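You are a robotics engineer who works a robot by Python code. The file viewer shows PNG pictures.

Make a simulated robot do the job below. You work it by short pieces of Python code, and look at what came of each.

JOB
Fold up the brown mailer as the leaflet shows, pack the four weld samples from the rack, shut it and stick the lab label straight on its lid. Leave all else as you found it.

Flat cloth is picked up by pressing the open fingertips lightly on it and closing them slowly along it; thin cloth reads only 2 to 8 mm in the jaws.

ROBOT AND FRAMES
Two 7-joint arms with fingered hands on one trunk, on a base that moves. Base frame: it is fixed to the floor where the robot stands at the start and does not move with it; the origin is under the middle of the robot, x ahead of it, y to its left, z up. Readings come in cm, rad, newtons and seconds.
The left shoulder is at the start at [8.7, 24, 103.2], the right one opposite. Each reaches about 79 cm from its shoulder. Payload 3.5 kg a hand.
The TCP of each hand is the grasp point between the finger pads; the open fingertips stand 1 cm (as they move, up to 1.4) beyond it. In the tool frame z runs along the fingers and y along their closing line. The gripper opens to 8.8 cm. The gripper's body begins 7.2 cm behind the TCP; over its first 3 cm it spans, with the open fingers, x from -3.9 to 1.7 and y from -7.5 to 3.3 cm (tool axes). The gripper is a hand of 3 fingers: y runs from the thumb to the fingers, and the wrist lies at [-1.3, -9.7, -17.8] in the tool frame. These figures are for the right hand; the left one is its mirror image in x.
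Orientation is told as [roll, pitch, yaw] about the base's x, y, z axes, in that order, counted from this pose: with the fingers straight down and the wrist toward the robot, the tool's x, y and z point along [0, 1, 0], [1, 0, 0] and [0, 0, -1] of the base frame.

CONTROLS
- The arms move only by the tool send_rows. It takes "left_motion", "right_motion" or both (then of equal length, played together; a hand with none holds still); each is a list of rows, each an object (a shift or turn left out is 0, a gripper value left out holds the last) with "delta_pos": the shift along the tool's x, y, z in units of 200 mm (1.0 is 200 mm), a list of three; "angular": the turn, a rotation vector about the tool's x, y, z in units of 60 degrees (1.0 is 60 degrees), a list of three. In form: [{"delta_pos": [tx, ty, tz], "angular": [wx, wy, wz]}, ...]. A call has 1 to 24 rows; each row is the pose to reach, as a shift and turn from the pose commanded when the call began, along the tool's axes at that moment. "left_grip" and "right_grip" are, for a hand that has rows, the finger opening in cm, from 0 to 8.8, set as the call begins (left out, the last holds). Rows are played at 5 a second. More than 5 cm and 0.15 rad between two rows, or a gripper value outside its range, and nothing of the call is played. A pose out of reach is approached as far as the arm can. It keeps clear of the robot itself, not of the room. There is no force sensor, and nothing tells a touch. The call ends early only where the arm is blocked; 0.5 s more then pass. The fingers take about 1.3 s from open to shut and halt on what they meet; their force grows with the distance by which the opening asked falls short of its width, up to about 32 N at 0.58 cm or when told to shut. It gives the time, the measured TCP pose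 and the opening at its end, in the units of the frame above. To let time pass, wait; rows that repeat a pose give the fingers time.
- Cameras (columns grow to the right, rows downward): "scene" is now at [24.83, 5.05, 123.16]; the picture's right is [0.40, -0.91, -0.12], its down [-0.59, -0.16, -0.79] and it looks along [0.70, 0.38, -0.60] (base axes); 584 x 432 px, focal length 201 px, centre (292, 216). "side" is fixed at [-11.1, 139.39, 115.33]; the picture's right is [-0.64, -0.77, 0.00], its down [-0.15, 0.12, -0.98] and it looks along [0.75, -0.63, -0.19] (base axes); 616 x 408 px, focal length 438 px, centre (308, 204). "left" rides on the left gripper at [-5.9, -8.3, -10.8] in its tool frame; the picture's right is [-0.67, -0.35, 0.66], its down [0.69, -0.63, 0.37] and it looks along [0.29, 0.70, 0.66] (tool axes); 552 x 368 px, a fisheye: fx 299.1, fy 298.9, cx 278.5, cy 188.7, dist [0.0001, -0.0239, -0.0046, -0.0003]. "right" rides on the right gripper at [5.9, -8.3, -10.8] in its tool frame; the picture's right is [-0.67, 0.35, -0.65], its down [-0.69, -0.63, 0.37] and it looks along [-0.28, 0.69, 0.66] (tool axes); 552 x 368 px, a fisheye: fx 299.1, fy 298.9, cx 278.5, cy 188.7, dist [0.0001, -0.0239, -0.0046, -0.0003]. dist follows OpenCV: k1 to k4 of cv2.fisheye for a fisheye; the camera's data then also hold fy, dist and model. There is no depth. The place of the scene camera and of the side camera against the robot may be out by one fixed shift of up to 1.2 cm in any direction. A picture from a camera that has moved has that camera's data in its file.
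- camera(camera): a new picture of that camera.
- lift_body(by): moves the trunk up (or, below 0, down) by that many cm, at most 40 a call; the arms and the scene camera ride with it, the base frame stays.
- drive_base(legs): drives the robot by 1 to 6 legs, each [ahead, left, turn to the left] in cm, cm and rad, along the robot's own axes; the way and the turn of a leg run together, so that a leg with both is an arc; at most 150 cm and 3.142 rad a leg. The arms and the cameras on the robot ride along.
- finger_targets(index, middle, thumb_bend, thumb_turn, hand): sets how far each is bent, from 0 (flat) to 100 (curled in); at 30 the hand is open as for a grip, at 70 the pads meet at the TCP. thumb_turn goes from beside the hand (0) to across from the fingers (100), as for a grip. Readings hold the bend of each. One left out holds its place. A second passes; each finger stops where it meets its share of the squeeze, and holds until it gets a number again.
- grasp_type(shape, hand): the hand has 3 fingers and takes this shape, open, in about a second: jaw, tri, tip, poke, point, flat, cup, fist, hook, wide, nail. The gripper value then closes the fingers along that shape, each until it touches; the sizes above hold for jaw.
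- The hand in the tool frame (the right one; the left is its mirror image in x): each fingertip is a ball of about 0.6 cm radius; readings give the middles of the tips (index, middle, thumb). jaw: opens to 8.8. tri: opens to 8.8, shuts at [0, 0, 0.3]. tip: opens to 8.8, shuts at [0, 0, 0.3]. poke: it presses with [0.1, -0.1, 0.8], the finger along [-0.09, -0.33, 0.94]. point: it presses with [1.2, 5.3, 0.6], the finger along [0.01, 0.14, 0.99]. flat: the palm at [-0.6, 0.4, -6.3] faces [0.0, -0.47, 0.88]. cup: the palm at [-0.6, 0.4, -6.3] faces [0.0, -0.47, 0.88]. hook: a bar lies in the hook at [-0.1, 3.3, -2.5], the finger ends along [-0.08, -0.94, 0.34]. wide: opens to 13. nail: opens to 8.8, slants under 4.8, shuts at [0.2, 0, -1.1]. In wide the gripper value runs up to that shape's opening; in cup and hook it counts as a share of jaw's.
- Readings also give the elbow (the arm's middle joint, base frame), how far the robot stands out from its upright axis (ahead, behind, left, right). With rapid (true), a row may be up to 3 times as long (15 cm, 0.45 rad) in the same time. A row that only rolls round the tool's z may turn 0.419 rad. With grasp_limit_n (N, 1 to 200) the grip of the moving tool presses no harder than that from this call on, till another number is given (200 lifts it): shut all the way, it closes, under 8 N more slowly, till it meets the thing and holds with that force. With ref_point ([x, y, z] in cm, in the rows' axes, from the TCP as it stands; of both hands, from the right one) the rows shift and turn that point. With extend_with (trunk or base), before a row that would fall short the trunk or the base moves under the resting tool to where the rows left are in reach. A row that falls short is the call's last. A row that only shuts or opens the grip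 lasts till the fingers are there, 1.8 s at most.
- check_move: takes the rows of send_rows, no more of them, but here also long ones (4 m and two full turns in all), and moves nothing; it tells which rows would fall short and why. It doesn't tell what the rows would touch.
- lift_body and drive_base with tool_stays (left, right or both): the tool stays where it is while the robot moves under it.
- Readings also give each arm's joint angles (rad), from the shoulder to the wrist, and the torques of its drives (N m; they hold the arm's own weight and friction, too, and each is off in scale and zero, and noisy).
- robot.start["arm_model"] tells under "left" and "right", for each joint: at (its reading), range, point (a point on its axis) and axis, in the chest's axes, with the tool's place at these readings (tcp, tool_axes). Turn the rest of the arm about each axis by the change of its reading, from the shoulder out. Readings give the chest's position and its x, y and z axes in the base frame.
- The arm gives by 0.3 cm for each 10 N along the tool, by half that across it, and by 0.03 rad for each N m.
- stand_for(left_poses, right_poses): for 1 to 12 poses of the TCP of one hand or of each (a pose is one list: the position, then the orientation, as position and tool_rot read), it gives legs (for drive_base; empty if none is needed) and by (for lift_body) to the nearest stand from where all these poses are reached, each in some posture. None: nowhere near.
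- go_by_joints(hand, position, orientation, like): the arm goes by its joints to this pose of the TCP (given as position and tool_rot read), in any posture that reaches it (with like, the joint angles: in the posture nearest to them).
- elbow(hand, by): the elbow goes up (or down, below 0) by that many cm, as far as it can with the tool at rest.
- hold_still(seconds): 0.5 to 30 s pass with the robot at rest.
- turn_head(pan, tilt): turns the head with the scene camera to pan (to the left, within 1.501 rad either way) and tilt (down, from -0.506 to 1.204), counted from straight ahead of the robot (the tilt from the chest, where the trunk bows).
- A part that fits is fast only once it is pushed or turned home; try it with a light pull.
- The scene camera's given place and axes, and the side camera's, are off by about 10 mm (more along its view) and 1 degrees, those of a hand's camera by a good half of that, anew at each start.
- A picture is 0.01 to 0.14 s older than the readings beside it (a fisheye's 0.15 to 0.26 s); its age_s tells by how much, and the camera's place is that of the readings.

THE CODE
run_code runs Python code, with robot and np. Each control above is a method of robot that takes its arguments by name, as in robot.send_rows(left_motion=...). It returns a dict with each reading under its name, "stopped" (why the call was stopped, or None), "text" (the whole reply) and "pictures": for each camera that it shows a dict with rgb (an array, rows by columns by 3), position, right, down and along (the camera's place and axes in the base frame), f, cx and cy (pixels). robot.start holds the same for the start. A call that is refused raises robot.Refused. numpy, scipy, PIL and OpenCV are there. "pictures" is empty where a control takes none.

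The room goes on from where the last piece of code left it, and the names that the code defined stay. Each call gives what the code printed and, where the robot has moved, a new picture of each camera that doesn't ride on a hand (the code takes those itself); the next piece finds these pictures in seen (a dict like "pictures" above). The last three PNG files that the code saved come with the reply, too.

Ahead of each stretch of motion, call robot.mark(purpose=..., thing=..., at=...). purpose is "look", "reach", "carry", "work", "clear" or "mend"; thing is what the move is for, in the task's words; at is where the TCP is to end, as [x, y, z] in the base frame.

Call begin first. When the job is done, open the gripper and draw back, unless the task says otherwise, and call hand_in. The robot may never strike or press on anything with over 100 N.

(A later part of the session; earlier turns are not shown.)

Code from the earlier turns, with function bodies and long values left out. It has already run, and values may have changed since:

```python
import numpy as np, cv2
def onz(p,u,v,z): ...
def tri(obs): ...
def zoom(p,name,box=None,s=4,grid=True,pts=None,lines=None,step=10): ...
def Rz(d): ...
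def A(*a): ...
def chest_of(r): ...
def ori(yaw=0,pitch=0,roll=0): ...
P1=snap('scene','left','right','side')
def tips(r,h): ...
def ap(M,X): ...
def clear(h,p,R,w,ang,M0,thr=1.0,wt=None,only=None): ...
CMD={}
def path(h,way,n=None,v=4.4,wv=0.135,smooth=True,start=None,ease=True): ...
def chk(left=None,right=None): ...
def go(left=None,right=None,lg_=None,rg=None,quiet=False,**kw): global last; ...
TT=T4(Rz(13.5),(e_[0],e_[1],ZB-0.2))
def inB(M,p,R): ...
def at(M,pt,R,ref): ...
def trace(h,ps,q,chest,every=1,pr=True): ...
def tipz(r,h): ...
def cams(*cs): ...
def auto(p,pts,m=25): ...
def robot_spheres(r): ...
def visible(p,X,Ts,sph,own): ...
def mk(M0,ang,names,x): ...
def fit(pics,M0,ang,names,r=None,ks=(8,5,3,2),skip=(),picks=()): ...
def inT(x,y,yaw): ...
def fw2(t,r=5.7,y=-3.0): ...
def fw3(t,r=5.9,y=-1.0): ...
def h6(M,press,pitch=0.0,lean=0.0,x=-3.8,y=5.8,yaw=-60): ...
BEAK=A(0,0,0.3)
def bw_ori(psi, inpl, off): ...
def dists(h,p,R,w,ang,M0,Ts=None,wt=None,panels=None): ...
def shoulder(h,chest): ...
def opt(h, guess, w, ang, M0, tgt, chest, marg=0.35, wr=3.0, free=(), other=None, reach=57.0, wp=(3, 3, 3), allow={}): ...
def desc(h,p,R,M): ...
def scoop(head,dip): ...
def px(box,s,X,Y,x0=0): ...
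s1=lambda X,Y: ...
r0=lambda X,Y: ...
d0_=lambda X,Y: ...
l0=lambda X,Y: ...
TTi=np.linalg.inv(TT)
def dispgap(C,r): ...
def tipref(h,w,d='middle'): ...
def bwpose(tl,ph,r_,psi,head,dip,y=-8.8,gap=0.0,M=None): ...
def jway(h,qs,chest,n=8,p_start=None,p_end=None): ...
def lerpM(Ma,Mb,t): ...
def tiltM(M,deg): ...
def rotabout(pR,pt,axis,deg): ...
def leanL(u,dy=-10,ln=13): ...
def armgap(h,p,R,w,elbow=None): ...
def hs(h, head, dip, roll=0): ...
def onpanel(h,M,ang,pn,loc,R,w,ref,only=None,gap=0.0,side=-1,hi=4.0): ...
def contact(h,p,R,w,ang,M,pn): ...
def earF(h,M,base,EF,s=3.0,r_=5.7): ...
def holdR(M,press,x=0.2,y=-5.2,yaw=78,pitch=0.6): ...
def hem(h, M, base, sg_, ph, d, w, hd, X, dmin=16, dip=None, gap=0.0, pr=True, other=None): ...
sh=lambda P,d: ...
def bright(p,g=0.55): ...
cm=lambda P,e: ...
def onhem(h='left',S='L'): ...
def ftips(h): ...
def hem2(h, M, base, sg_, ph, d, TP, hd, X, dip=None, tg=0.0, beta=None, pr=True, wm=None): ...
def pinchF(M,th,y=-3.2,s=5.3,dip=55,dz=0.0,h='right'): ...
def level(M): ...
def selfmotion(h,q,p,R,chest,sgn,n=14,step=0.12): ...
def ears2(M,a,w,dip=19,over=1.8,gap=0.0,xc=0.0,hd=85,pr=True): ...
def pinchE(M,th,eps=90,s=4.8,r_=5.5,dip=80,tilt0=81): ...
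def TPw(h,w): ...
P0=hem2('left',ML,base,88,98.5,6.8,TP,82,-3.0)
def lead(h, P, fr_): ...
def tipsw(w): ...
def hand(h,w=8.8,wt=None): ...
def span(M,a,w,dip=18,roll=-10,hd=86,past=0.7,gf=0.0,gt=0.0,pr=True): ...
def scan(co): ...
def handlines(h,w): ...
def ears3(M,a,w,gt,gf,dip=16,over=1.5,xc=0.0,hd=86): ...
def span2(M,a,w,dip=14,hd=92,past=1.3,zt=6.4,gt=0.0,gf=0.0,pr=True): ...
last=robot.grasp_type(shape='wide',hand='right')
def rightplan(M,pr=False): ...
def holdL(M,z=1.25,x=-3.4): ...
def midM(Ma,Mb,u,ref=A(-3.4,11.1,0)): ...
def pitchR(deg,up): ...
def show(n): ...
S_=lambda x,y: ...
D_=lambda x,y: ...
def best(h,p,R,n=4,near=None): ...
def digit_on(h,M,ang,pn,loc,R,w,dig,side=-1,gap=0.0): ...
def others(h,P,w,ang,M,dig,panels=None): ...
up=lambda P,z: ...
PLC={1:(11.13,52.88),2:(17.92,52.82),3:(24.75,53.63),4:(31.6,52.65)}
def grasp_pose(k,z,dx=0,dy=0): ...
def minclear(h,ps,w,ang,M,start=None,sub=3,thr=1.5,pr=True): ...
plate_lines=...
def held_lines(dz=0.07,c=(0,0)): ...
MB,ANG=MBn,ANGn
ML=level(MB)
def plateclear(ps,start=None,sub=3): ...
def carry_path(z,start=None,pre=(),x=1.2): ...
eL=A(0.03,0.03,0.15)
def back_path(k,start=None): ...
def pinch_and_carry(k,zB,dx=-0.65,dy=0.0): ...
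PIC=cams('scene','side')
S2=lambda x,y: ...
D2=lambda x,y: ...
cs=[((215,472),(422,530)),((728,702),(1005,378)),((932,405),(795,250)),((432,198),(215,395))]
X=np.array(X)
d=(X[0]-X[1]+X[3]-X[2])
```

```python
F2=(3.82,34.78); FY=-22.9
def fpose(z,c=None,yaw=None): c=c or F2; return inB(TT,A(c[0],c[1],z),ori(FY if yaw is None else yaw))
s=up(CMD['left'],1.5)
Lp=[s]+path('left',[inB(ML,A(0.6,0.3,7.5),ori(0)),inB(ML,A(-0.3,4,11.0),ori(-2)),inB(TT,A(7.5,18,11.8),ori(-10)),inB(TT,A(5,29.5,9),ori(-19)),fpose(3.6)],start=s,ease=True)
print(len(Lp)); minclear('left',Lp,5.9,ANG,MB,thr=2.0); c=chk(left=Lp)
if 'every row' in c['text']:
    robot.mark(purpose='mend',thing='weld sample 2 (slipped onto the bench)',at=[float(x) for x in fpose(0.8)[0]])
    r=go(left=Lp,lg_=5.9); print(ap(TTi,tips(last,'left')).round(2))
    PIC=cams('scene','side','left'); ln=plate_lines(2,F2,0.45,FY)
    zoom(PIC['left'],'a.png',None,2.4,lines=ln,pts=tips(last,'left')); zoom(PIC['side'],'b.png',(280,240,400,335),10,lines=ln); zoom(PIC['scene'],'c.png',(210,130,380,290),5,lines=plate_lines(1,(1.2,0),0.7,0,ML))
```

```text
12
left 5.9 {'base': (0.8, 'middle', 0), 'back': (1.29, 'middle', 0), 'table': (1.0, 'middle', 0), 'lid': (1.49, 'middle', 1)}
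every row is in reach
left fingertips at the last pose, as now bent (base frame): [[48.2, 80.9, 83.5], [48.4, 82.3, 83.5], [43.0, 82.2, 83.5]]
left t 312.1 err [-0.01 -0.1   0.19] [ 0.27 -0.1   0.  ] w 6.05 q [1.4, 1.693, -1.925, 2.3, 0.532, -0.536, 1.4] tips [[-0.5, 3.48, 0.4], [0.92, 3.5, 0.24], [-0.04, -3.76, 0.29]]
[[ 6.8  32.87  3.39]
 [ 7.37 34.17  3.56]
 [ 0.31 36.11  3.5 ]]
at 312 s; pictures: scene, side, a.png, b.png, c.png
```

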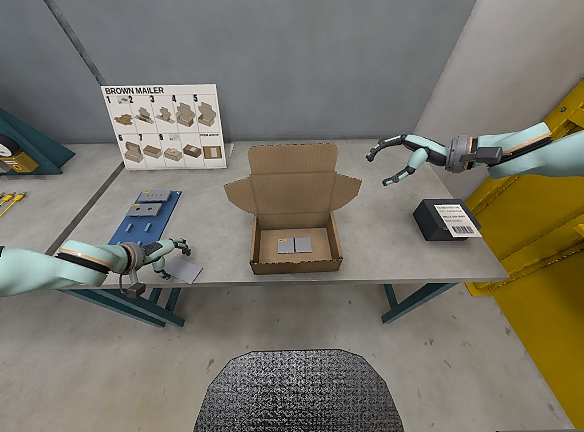

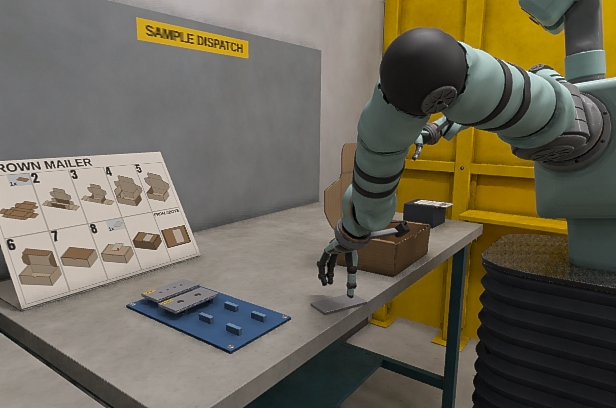

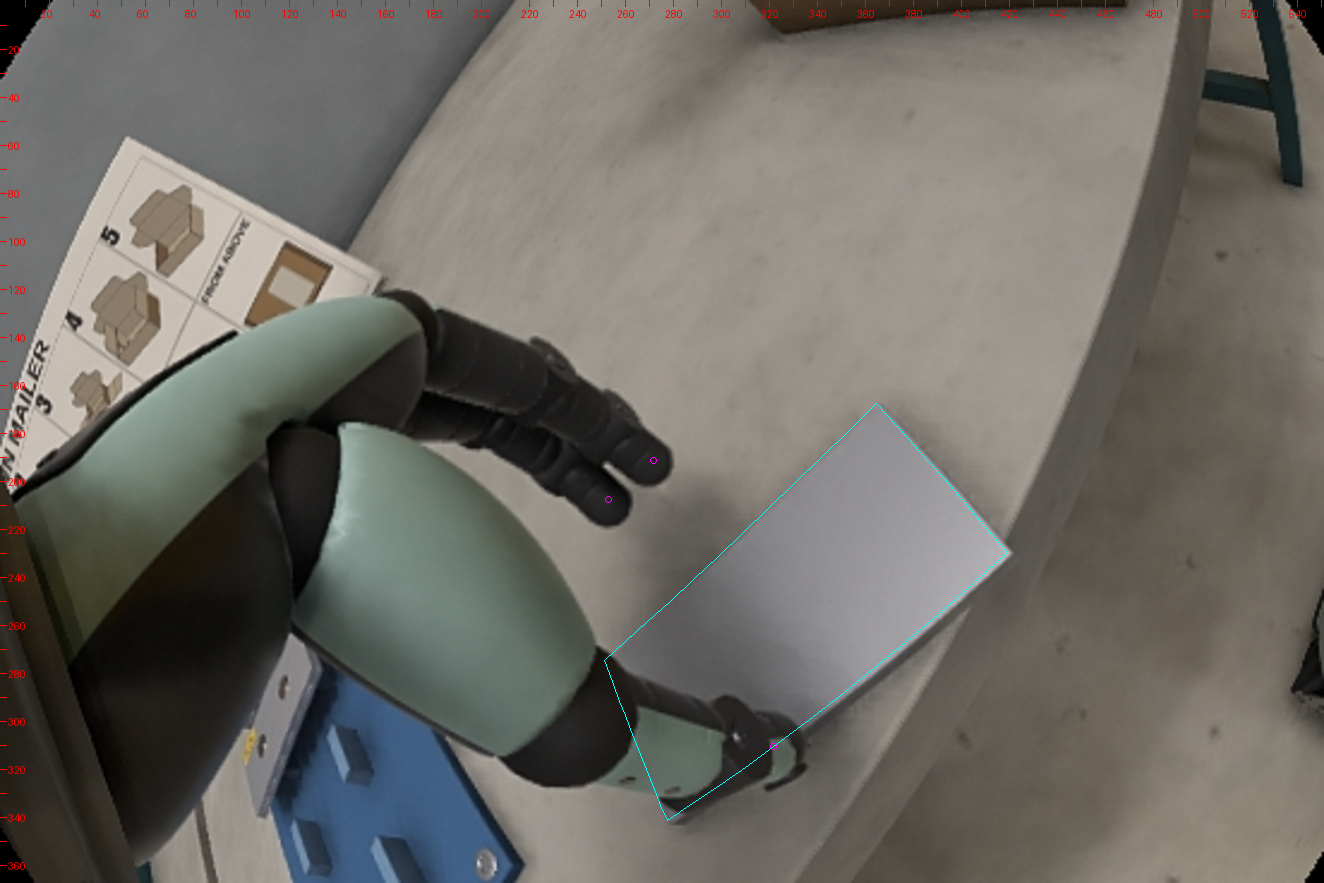

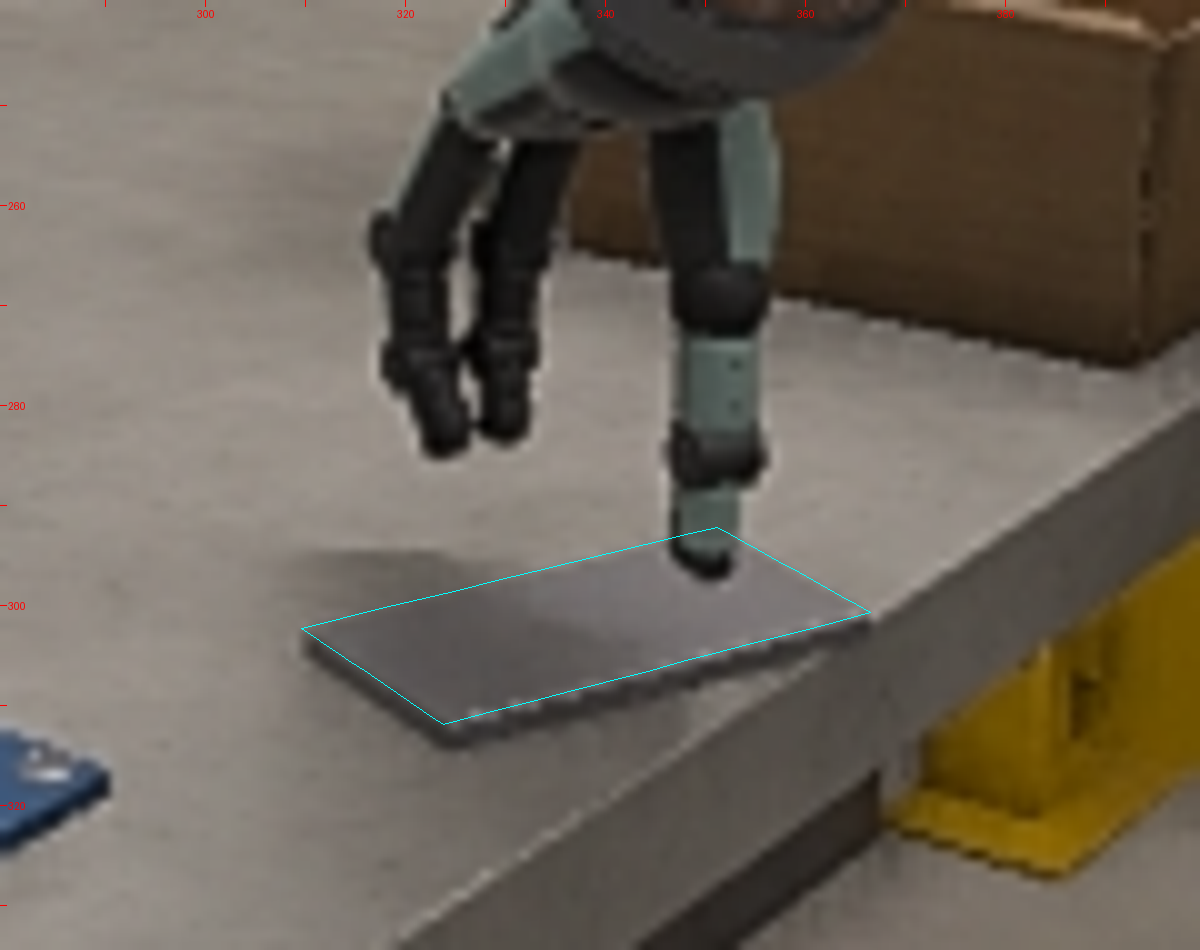

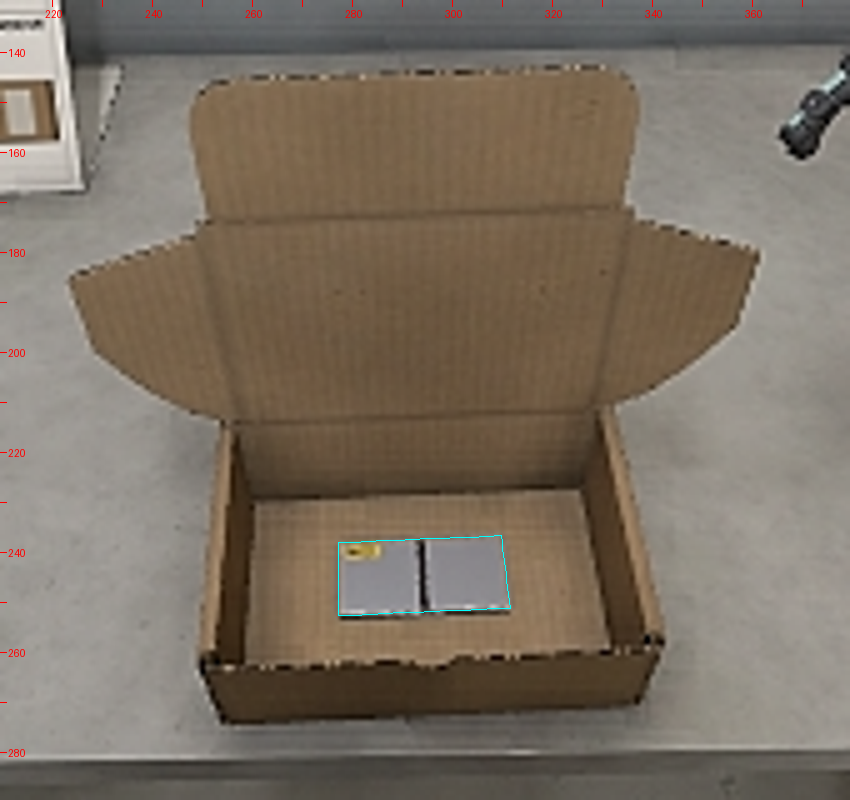

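```python
eL=A(-0.01,-0.1,0.19)
G=cm(fpose(0.72),eL)
robot.mark(purpose='mend',thing='weld sample 2 (slipped onto the bench)',at=[float(x) for x in G[0]])
r=go(left=[up(G,1.4),up(G,0.4),G],lg_=5.55); print(ap(TTi,tips(last,'left')).round(2))
t=ap(TTi,tips(last,'left'))
if t[:,2].max()<0.85:
    r=go(left=[G],lg_=0.0,grasp_limit_n=10); print(ap(TTi,tips(last,'left')).round(2),ftips('left'))
PIC=cams('side','left')
zoom(PIC['left'],'a.png',None,2.4,lines=ln,pts=tips(last,'left')); zoom(PIC['side'],'b.png',(280,240,400,335),10)
```

```text
left t 313.1 err [0.1  0.05 0.33] [ 0.31 -0.23  0.06] w 5.64 q [1.314, 1.618, -1.916, 2.238, 0.356, -0.529, 1.546] tips [[-0.5, 3.42, 0.28], [0.92, 3.38, 0.29], [-0.07, -3.37, 0.32]]
[[ 6.92 33.11  0.59]
 [ 7.44 34.43  0.59]
 [ 0.83 36.14  0.53]]
left t 313.8 err [0.1  0.01 0.33] [ 0.25 -0.22  0.  ] w 5.04 q [1.314, 1.62, -1.916, 2.238, 0.356, -0.527, 1.546] tips [[-0.51, 3.09, 0.27], [0.89, 2.74, 0.26], [-0.03, -3.32, 0.31]]
[[ 6.61 33.19  0.6 ]
 [ 6.83 34.61  0.61]
 [ 0.89 36.12  0.54]] [[-0.41  3.21  0.18]
 [ 0.95  2.89  0.18]
 [ 0.04 -3.25  0.18]]
at 314 s; pictures: scene, side, a.png, b.png
```

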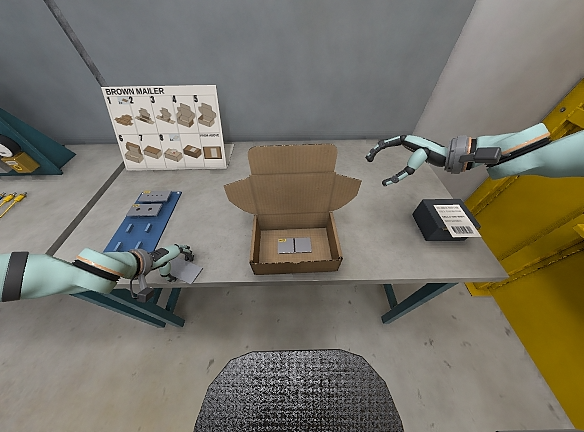

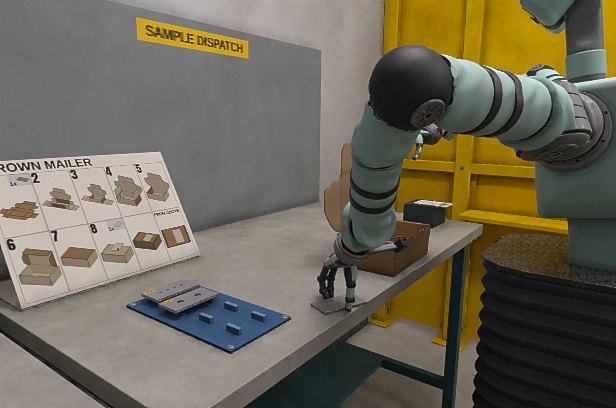

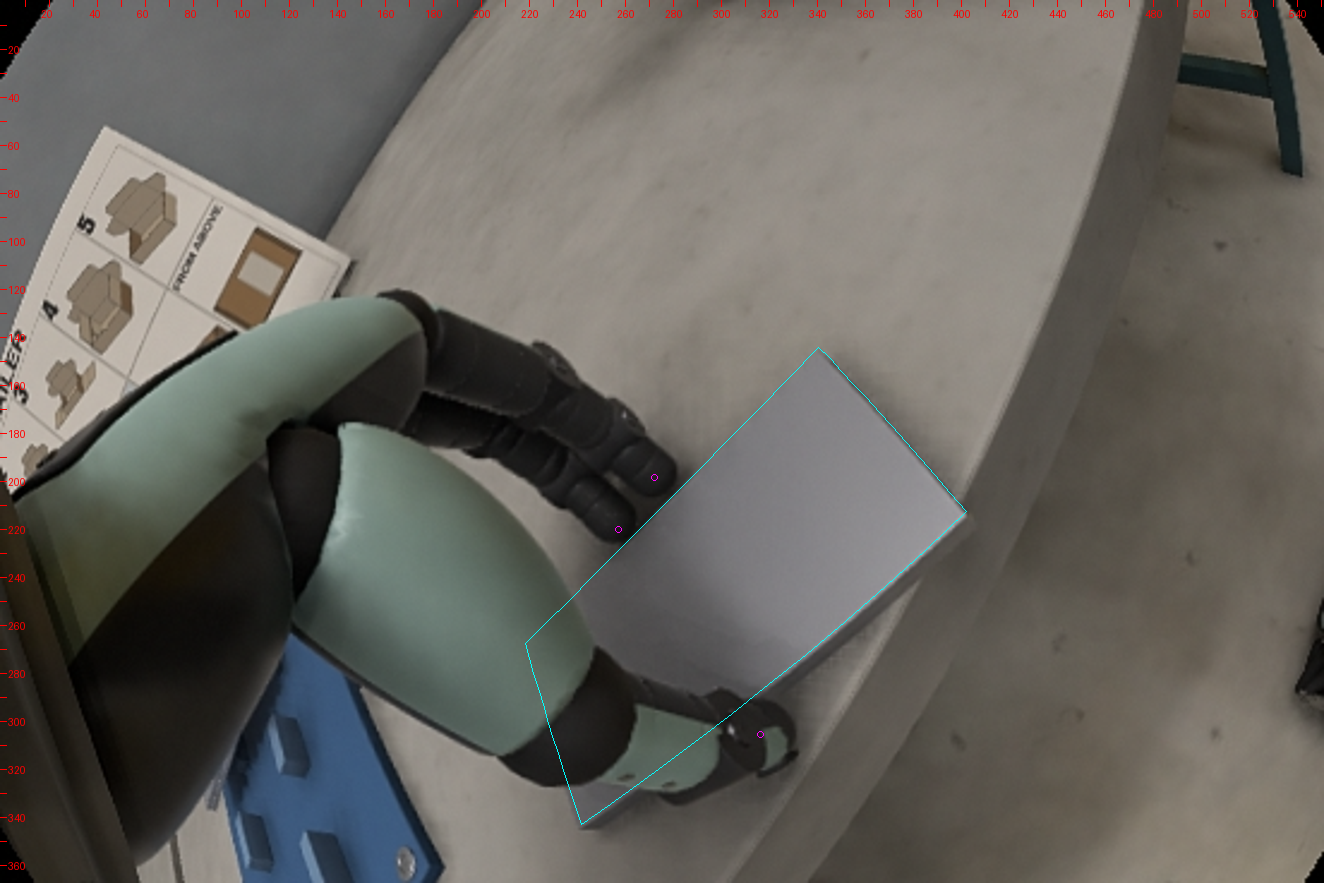

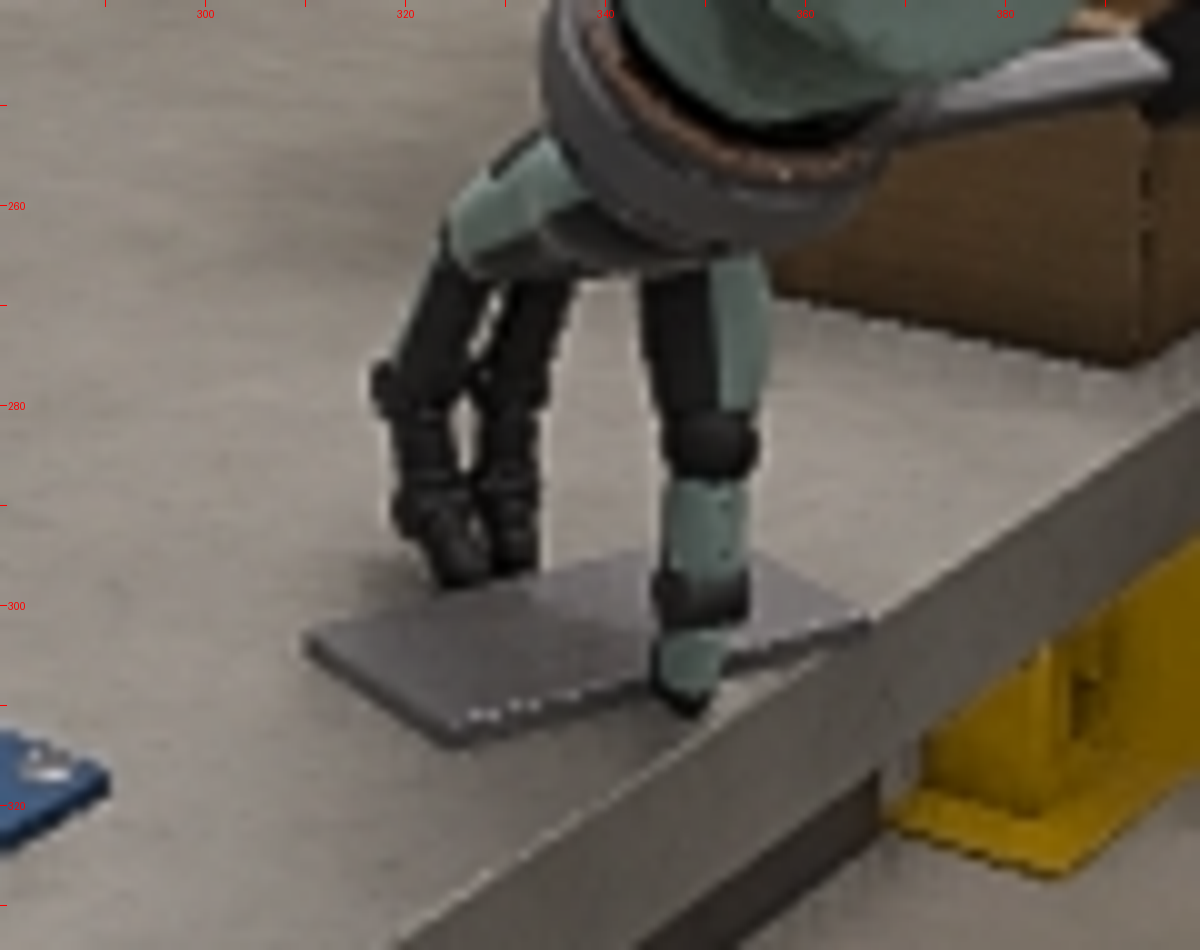

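```python
G=up(G,0.06)
r=go(left=[G],lg_=3.9,grasp_limit_n=16); print(ap(TTi,tips(last,'left')).round(2),ftips('left'))
PIC=cams('side','left'); print(ftips('left'))
zoom(PIC['left'],'a.png',(200,120,440,360),5,lines=ln,pts=tips(last,'left')); zoom(PIC['side'],'b.png',(300,270,380,330),14)
```

```text
left t 314.7 err [0.11 0.01 0.28] [ 0.33 -0.11  0.  ] w 4.3 q [1.319, 1.618, -1.918, 2.238, 0.363, -0.531, 1.543] tips [[-0.49, 2.55, 0.31], [0.95, 2.66, 0.24], [-0.03, -3.16, 0.33]]
[[ 6.13 33.41  0.56]
 [ 6.79 34.7   0.64]
 [ 1.04 36.06  0.54]] [[-0.4   2.71  0.14]
 [ 1.12  2.66  0.14]
 [ 0.07 -3.05  0.14]]
[[-0.4   2.71  0.14]
 [ 1.12  2.66  0.14]
 [ 0.07 -3.05  0.14]]
at 315 s; pictures: scene, side, a.png, b.png
```

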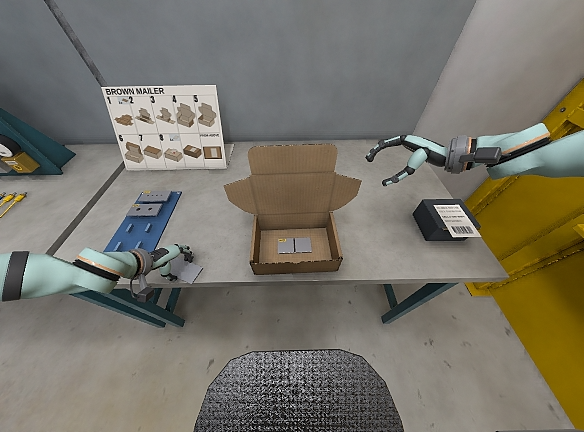

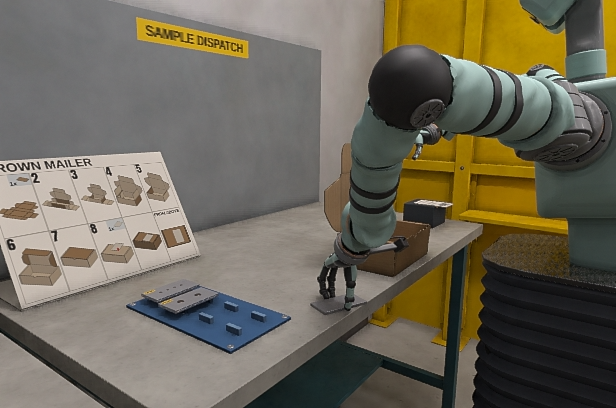

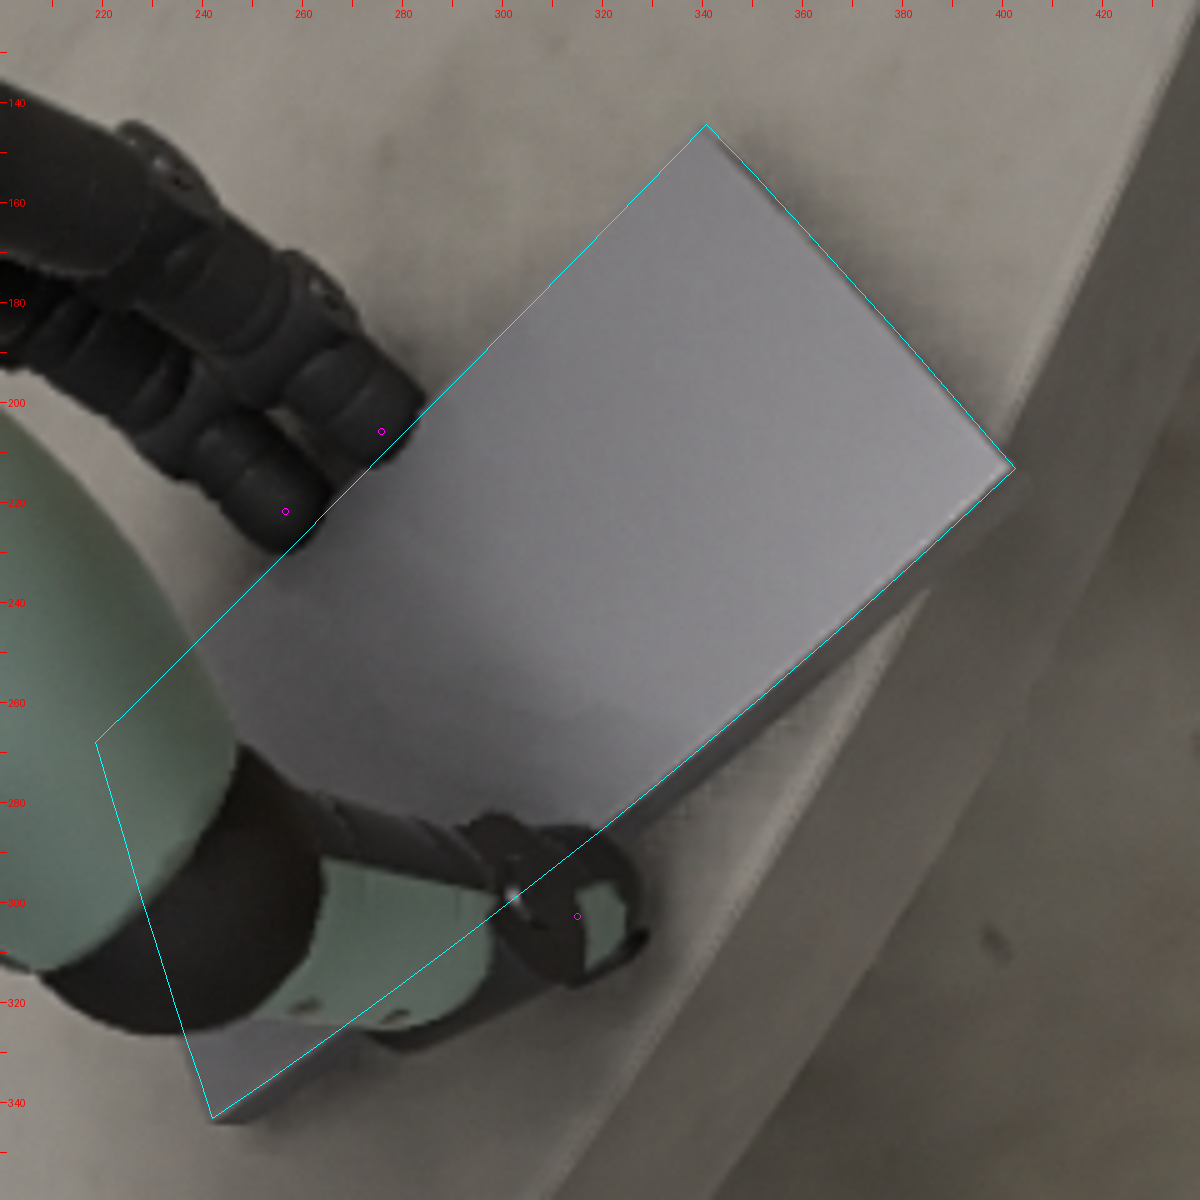

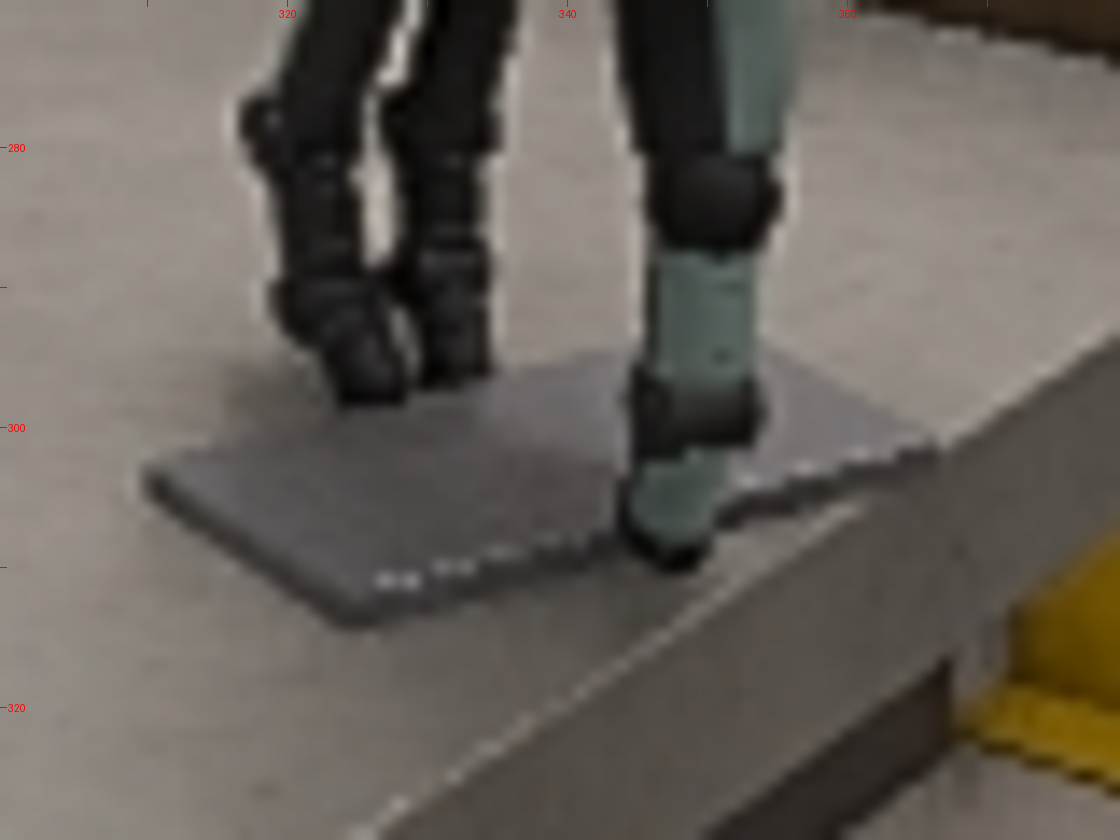

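```python
shT=lambda P,d:(P[0]+TT[:3,:3]@A(*d),P[1])
r=go(left=[shT(G,(0.2,0,0.25)),shT(G,(0.7,0.1,0.6)),shT(G,(1.5,0.4,1.1))]); print(ap(TTi,tips(last,'left')).round(2),ftips('left'))
PIC=cams('side','left'); print(ftips('left'))
zoom(PIC['left'],'a.png',(200,120,440,360),5,lines=held_lines(-0.42,(0.0,-0.1)),pts=tips(last,'left')); zoom(PIC['side'],'b.png',(290,265,380,330),14)
```

```text
left t 316.5 err [ 0.14  0.01 -0.04] [ 0.23 -0.04  0.  ] w 3.85 q [1.381, 1.616, -1.941, 2.201, 0.452, -0.49, 1.461] tips [[-0.59, 2.43, 0.29], [1.03, 2.51, 0.23], [-0.04, -2.62, 0.17]]
[[ 7.5  33.76  1.36]
 [ 8.2  35.22  1.42]
 [ 3.06 36.23  1.48]] [[-0.46  2.55  0.14]
 [ 1.07  2.6   0.14]
 [ 0.12 -2.51  0.04]]
[[-0.46  2.55  0.14]
 [ 1.07  2.6   0.14]
 [ 0.12 -2.51  0.04]]
at 317 s; pictures: scene, side, a.png, b.png
```

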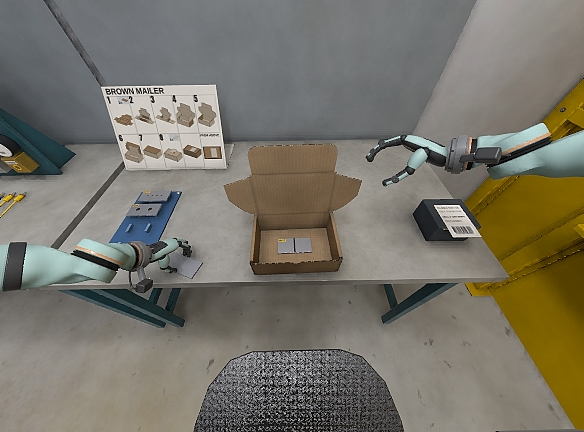

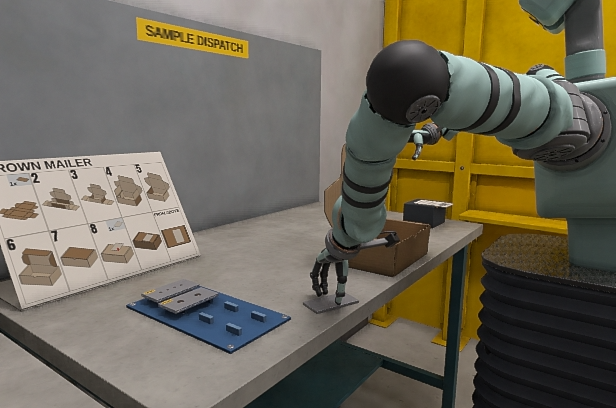

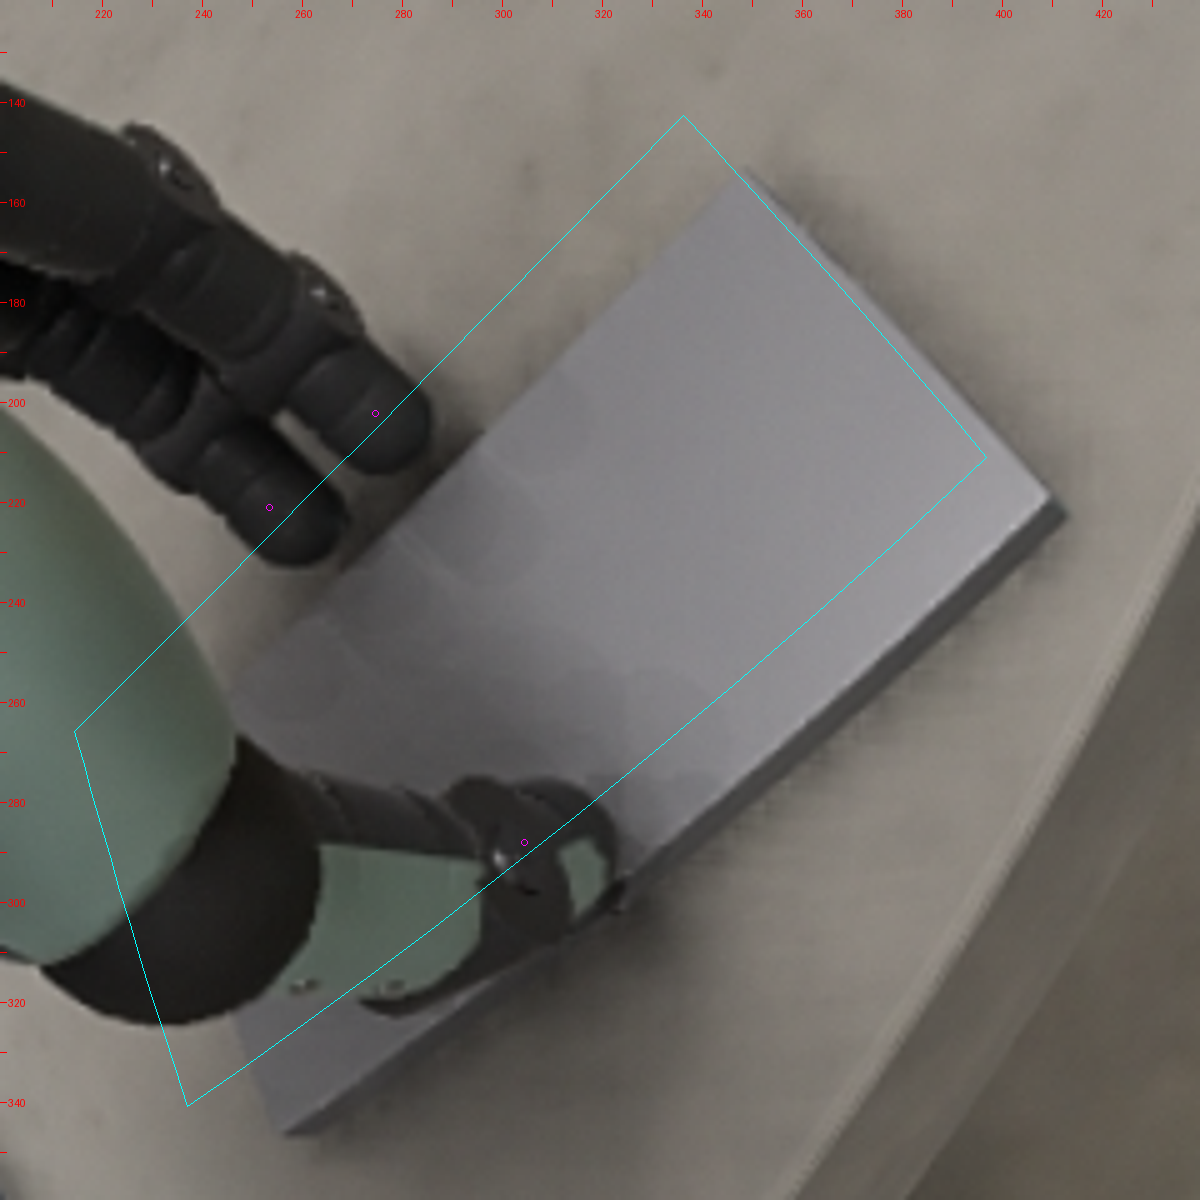

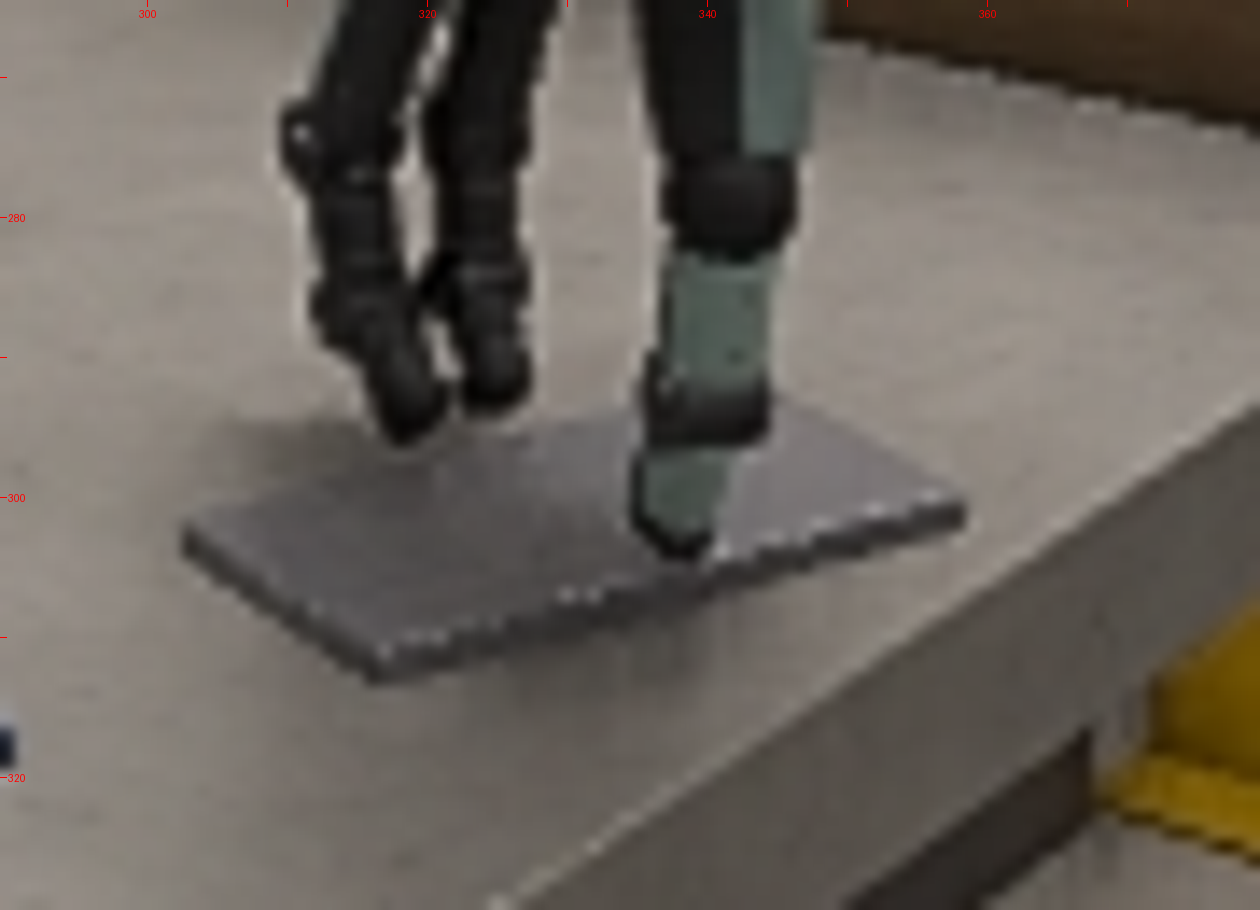

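```python
H_=lambda x,y:(200+x/5-.5,120+y/5-.5)
c3=np.array([ap(TTi,onz(PIC['left'],*H_(*q),80.05+0.45)) for q in ((745,168),(1048,493))]); print(c3.round(2))
D3=lambda x,y:(290+x/14-.5,265+y/14-.5)
c4=np.array([ap(TTi,onz(PIC['side'],*D3(*q),80.05+0.45)) for q in ((183,525),(380,655),(962,500))]); print(c4.round(2))
from scipy.optimize import least_squares
def fitplate(obs,x0):
    def rs(x): return np.concatenate([(Rz(x[2])@A(*l,0))[:2]+x[:2]-p[:2] for l,p in obs])
    return least_squares(rs,x0).x
x=fitplate([((2.5,-5),c3[0]),((-2.5,-5),c3[1]),((2.5,5),c4[0]),((-2.5,5),c4[1]),((-2.5,-5),c4[2])],[5,35,-23.]); print(x)
F2=tuple(x[:2]); FY=x[2]
u=Rz(FY)@A(1,0,0); v=Rz(FY)@A(0,1,0)
Fe=A(*F2,0)-u*(F2[0]-0.85)/u[0]; print('end centre',Fe)
bite=Fe-u*(2.5-1.25)-v*1.2+A(0,0,0.22); print('bite',bite)
CH=chest_of(last); qL=np.array(last['left_joint angles'])
for dip in (15,25,35):
    R=ori(FY,-(90-dip)); print(dip,desc('left',*inB(TT,bite,R),TT))
    P=at(TT,bite,R,BEAK)
    ps=path('left',[P]); qs=trace('left',ps,qL,CH,every=20)
    print(clear('left',*P,2.5,ANG,MB,2),clear('left',*P,0.3,ANG,MB,2)); c=chk(left=[P])
```

```text
[[ 5.39 29.82  0.45]
 [ 0.88 31.61  0.45]]
[[ 9.26 39.11  0.45]
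 [ 4.68 40.92  0.45]
 [ 1.02 31.89  0.45]]
[  5.09  35.41 -22.33]
end centre [ 0.85 37.15  0.  ]
bite [-0.76 36.51  0.22]
15 ('head -22 dip 15 y', array([ 0.24, -0.1 ,  0.97]), 'wr', array([-18.,  45.,  -5.]))
    0 e 0.0 0.00 [ 1.15  1.64 -1.73  2.21  0.31 -0.47  1.53] m 0.31 elb [-19.  56.  38.] wr [-4. 41. 19.]
    10 e 1.4 0.43 [ 0.03  1.19 -1.07  1.67 -1.57 -1.68  2.97] m 0.03 elb [-30.  55.  21.] wr [-19.  45.  -4.]
{'table': (0.67, 'thumb')} {'table': (0.36, 'thumb')}
every row is in reach
left fingertips at the last pose, as now bent (base frame): [[41.4, 81.8, 82.8], [41.6, 83.3, 82.8], [40.1, 82.5, 77.9]]
25 ('head -22 dip 25 y', array([ 0.39, -0.16,  0.91]), 'wr', array([-19.,  45.,  -1.]))
    0 e 0.0 0.00 [ 1.15  1.64 -1.73  2.21  0.31 -0.47  1.52] m 0.31 elb [-19.  56.  38.] wr [-4. 41. 19.]
    9 e 0.9 0.28 [-0.01  1.3  -1.03  1.82 -1.57 -1.44  2.97] m 0.03 elb [-30.  56.  24.] wr [-19.  45.  -1.]
{'table': (0.96, 'thumb')} {'table': (0.33, 'middle')}
every row is in reach
left fingertips at the last pose, as now bent (base frame): [[41.8, 81.8, 82.7], [42.0, 83.2, 82.7], [39.6, 82.6, 78.1]]
35 ('head -22 dip 35 y', array([ 0.53, -0.22,  0.82]), 'wr', array([-19.,  45.,   2.]))
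    0 e 0.0 0.00 [ 1.16  1.64 -1.73  2.21  0.32 -0.47  1.52] m 0.30 elb [-19.  56.  38.] wr [-4. 41. 19.]
    8 e 0.4 0.13 [-0.11  1.37 -0.89  1.95 -1.59 -1.16  2.97] m 0.03 elb [-31.  57.  26.] wr [-19.  45.   3.]
{'table': (1.13, 'index')} {'table': (0.25, 'middle')}
every row is in reach
left fingertips at the last pose, as now bent (base frame): [[42.2, 81.7, 82.4], [42.4, 83.2, 82.4], [39.3, 82.7, 78.3]]
at 317 s; pictures: scene, side
```

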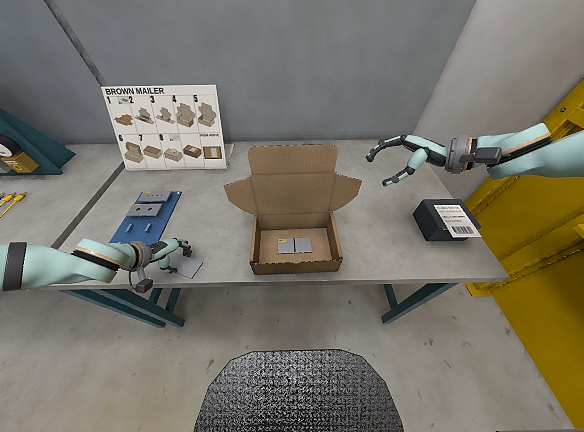

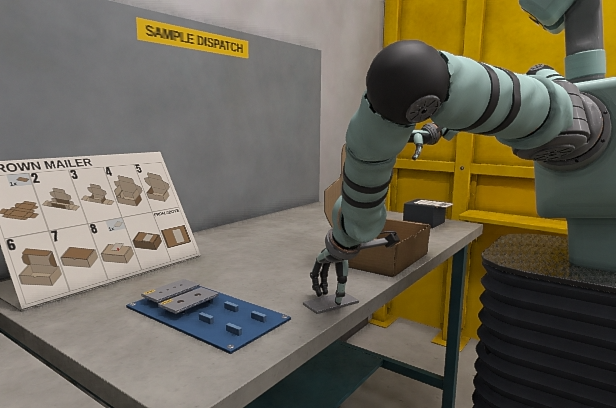

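```python
edge=[(ap(TT,A(x,15,z)),ap(TT,A(x,50,z))) for x,z in ((0,0),)]
zoom(PIC['left'],'a.png',(200,100,520,368),4,lines=edge+plate_lines(2,F2,0.45,FY))
zoom(PIC['side'],'b.png',(280,265,400,345),10,lines=edge+plate_lines(2,F2,0.45,FY))
```

```text
at 317 s; pictures: a.png, b.png
```

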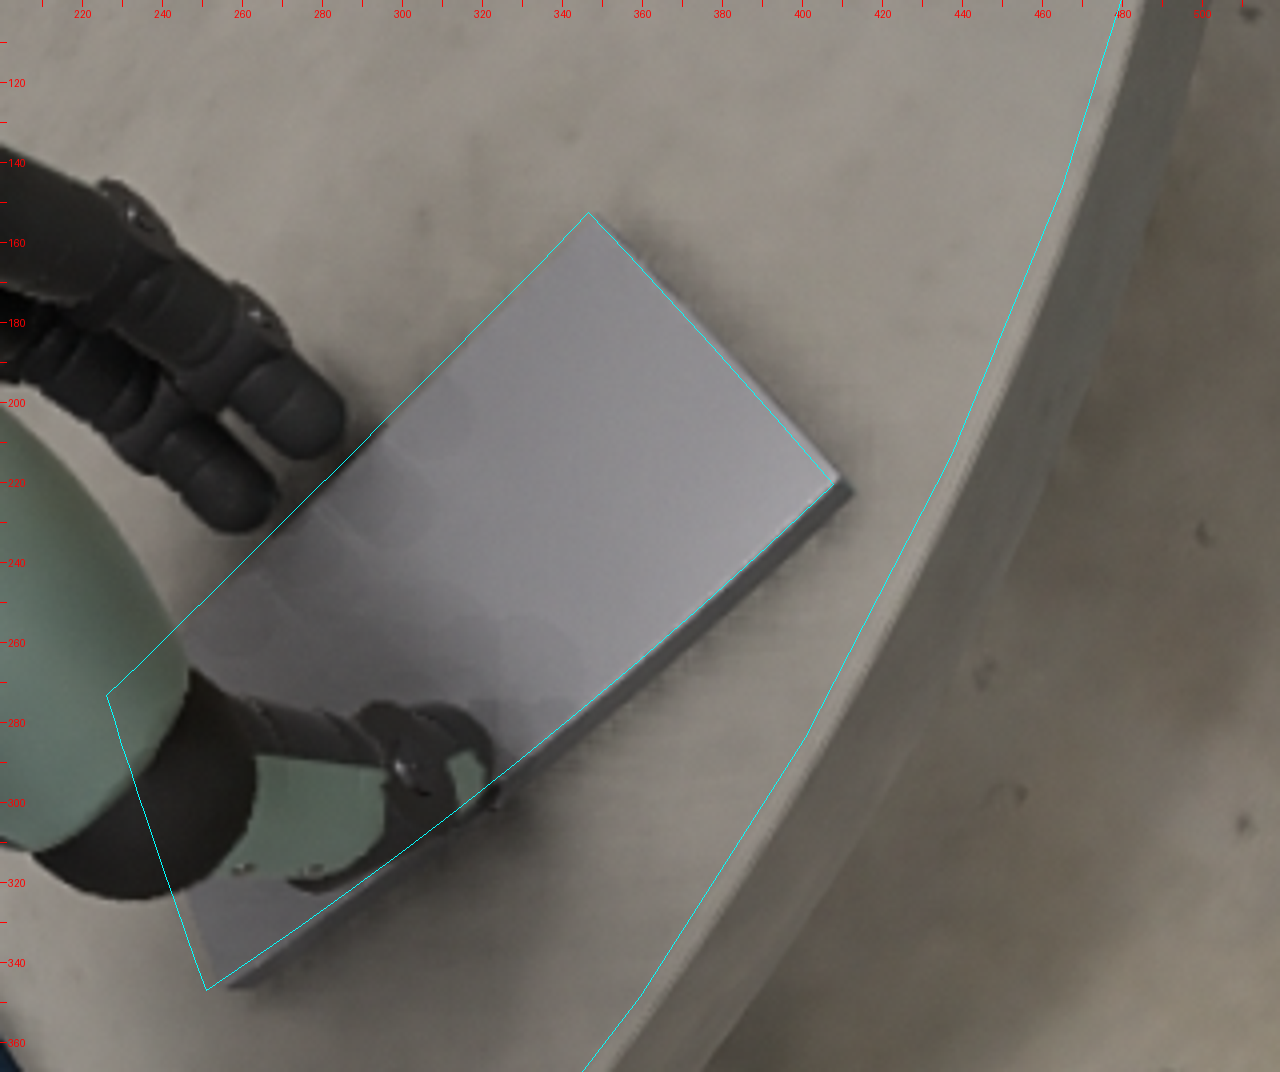

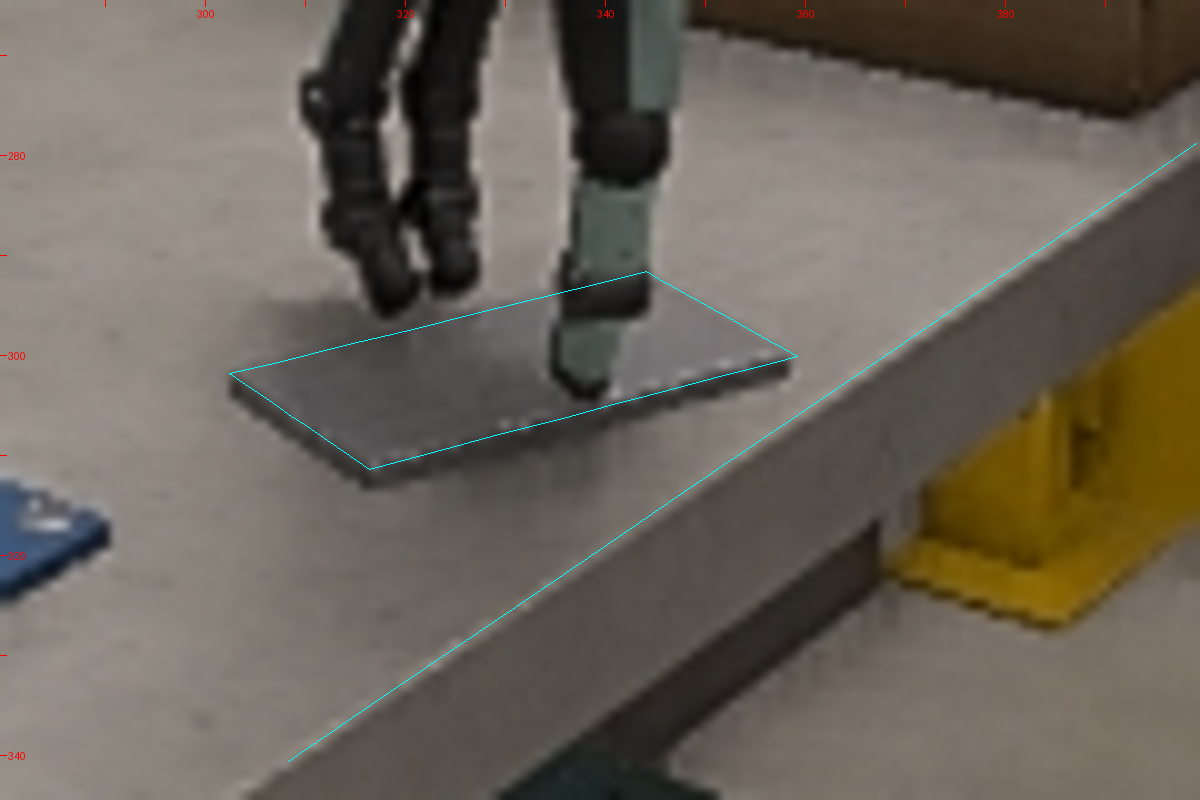

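```python
Fe=A(*F2,0)-u*(F2[0]-0.7)/u[0]
e_=A(0.1,0.0,0.0)
P0=cm(fpose(0.75),e_); c1=Fe-0.41*u; P1=cm(fpose(0.75,c1[:2]),e_)
Lp=[up(P0,0.8),up(P0,0.6),up(P0,0.1)]+[(P0[0]+(P1[0]-P0[0])*s,P0[1]) for s in (0.06,0.25,0.48,0.7,0.88,1.0)]
robot.mark(purpose='mend',thing='weld sample 2 (slide it to the bench edge)',at=[float(x) for x in P1[0]])
r=go(left=Lp,lg_=5.3,grasp_limit_n=200); print(ap(TTi,tips(last,'left')).round(2),Fe)
PIC=cams('side','left','scene'); ln=edge+plate_lines(2,Fe[:2],0.45,FY)
zoom(PIC['left'],'a.png',(200,100,520,368),4,lines=ln); zoom(PIC['side'],'b.png',(290,265,410,345),10,lines=ln)
```

```text
Traceback (most recent call last):
  File "code200", line 3, in <module>
    P0=cm(fpose(0.75),e_); c1=Fe-0.41*u; P1=cm(fpose(0.75,c1[:2]),e_)
                                               ~~~~~^^^^^^^^^^^^^
  File "code194", line 2, in fpose
    def fpose(z,c=None,yaw=None): c=c or F2; return inB(TT,A(c[0],c[1],z),ori(FY if yaw is None else yaw))
                                    ^^^^^^^
ValueError: The truth value of an array with more than one element is ambiguous. Use a.any() or a.all()
at 317 s; pictures: none, as the robot has not moved
```

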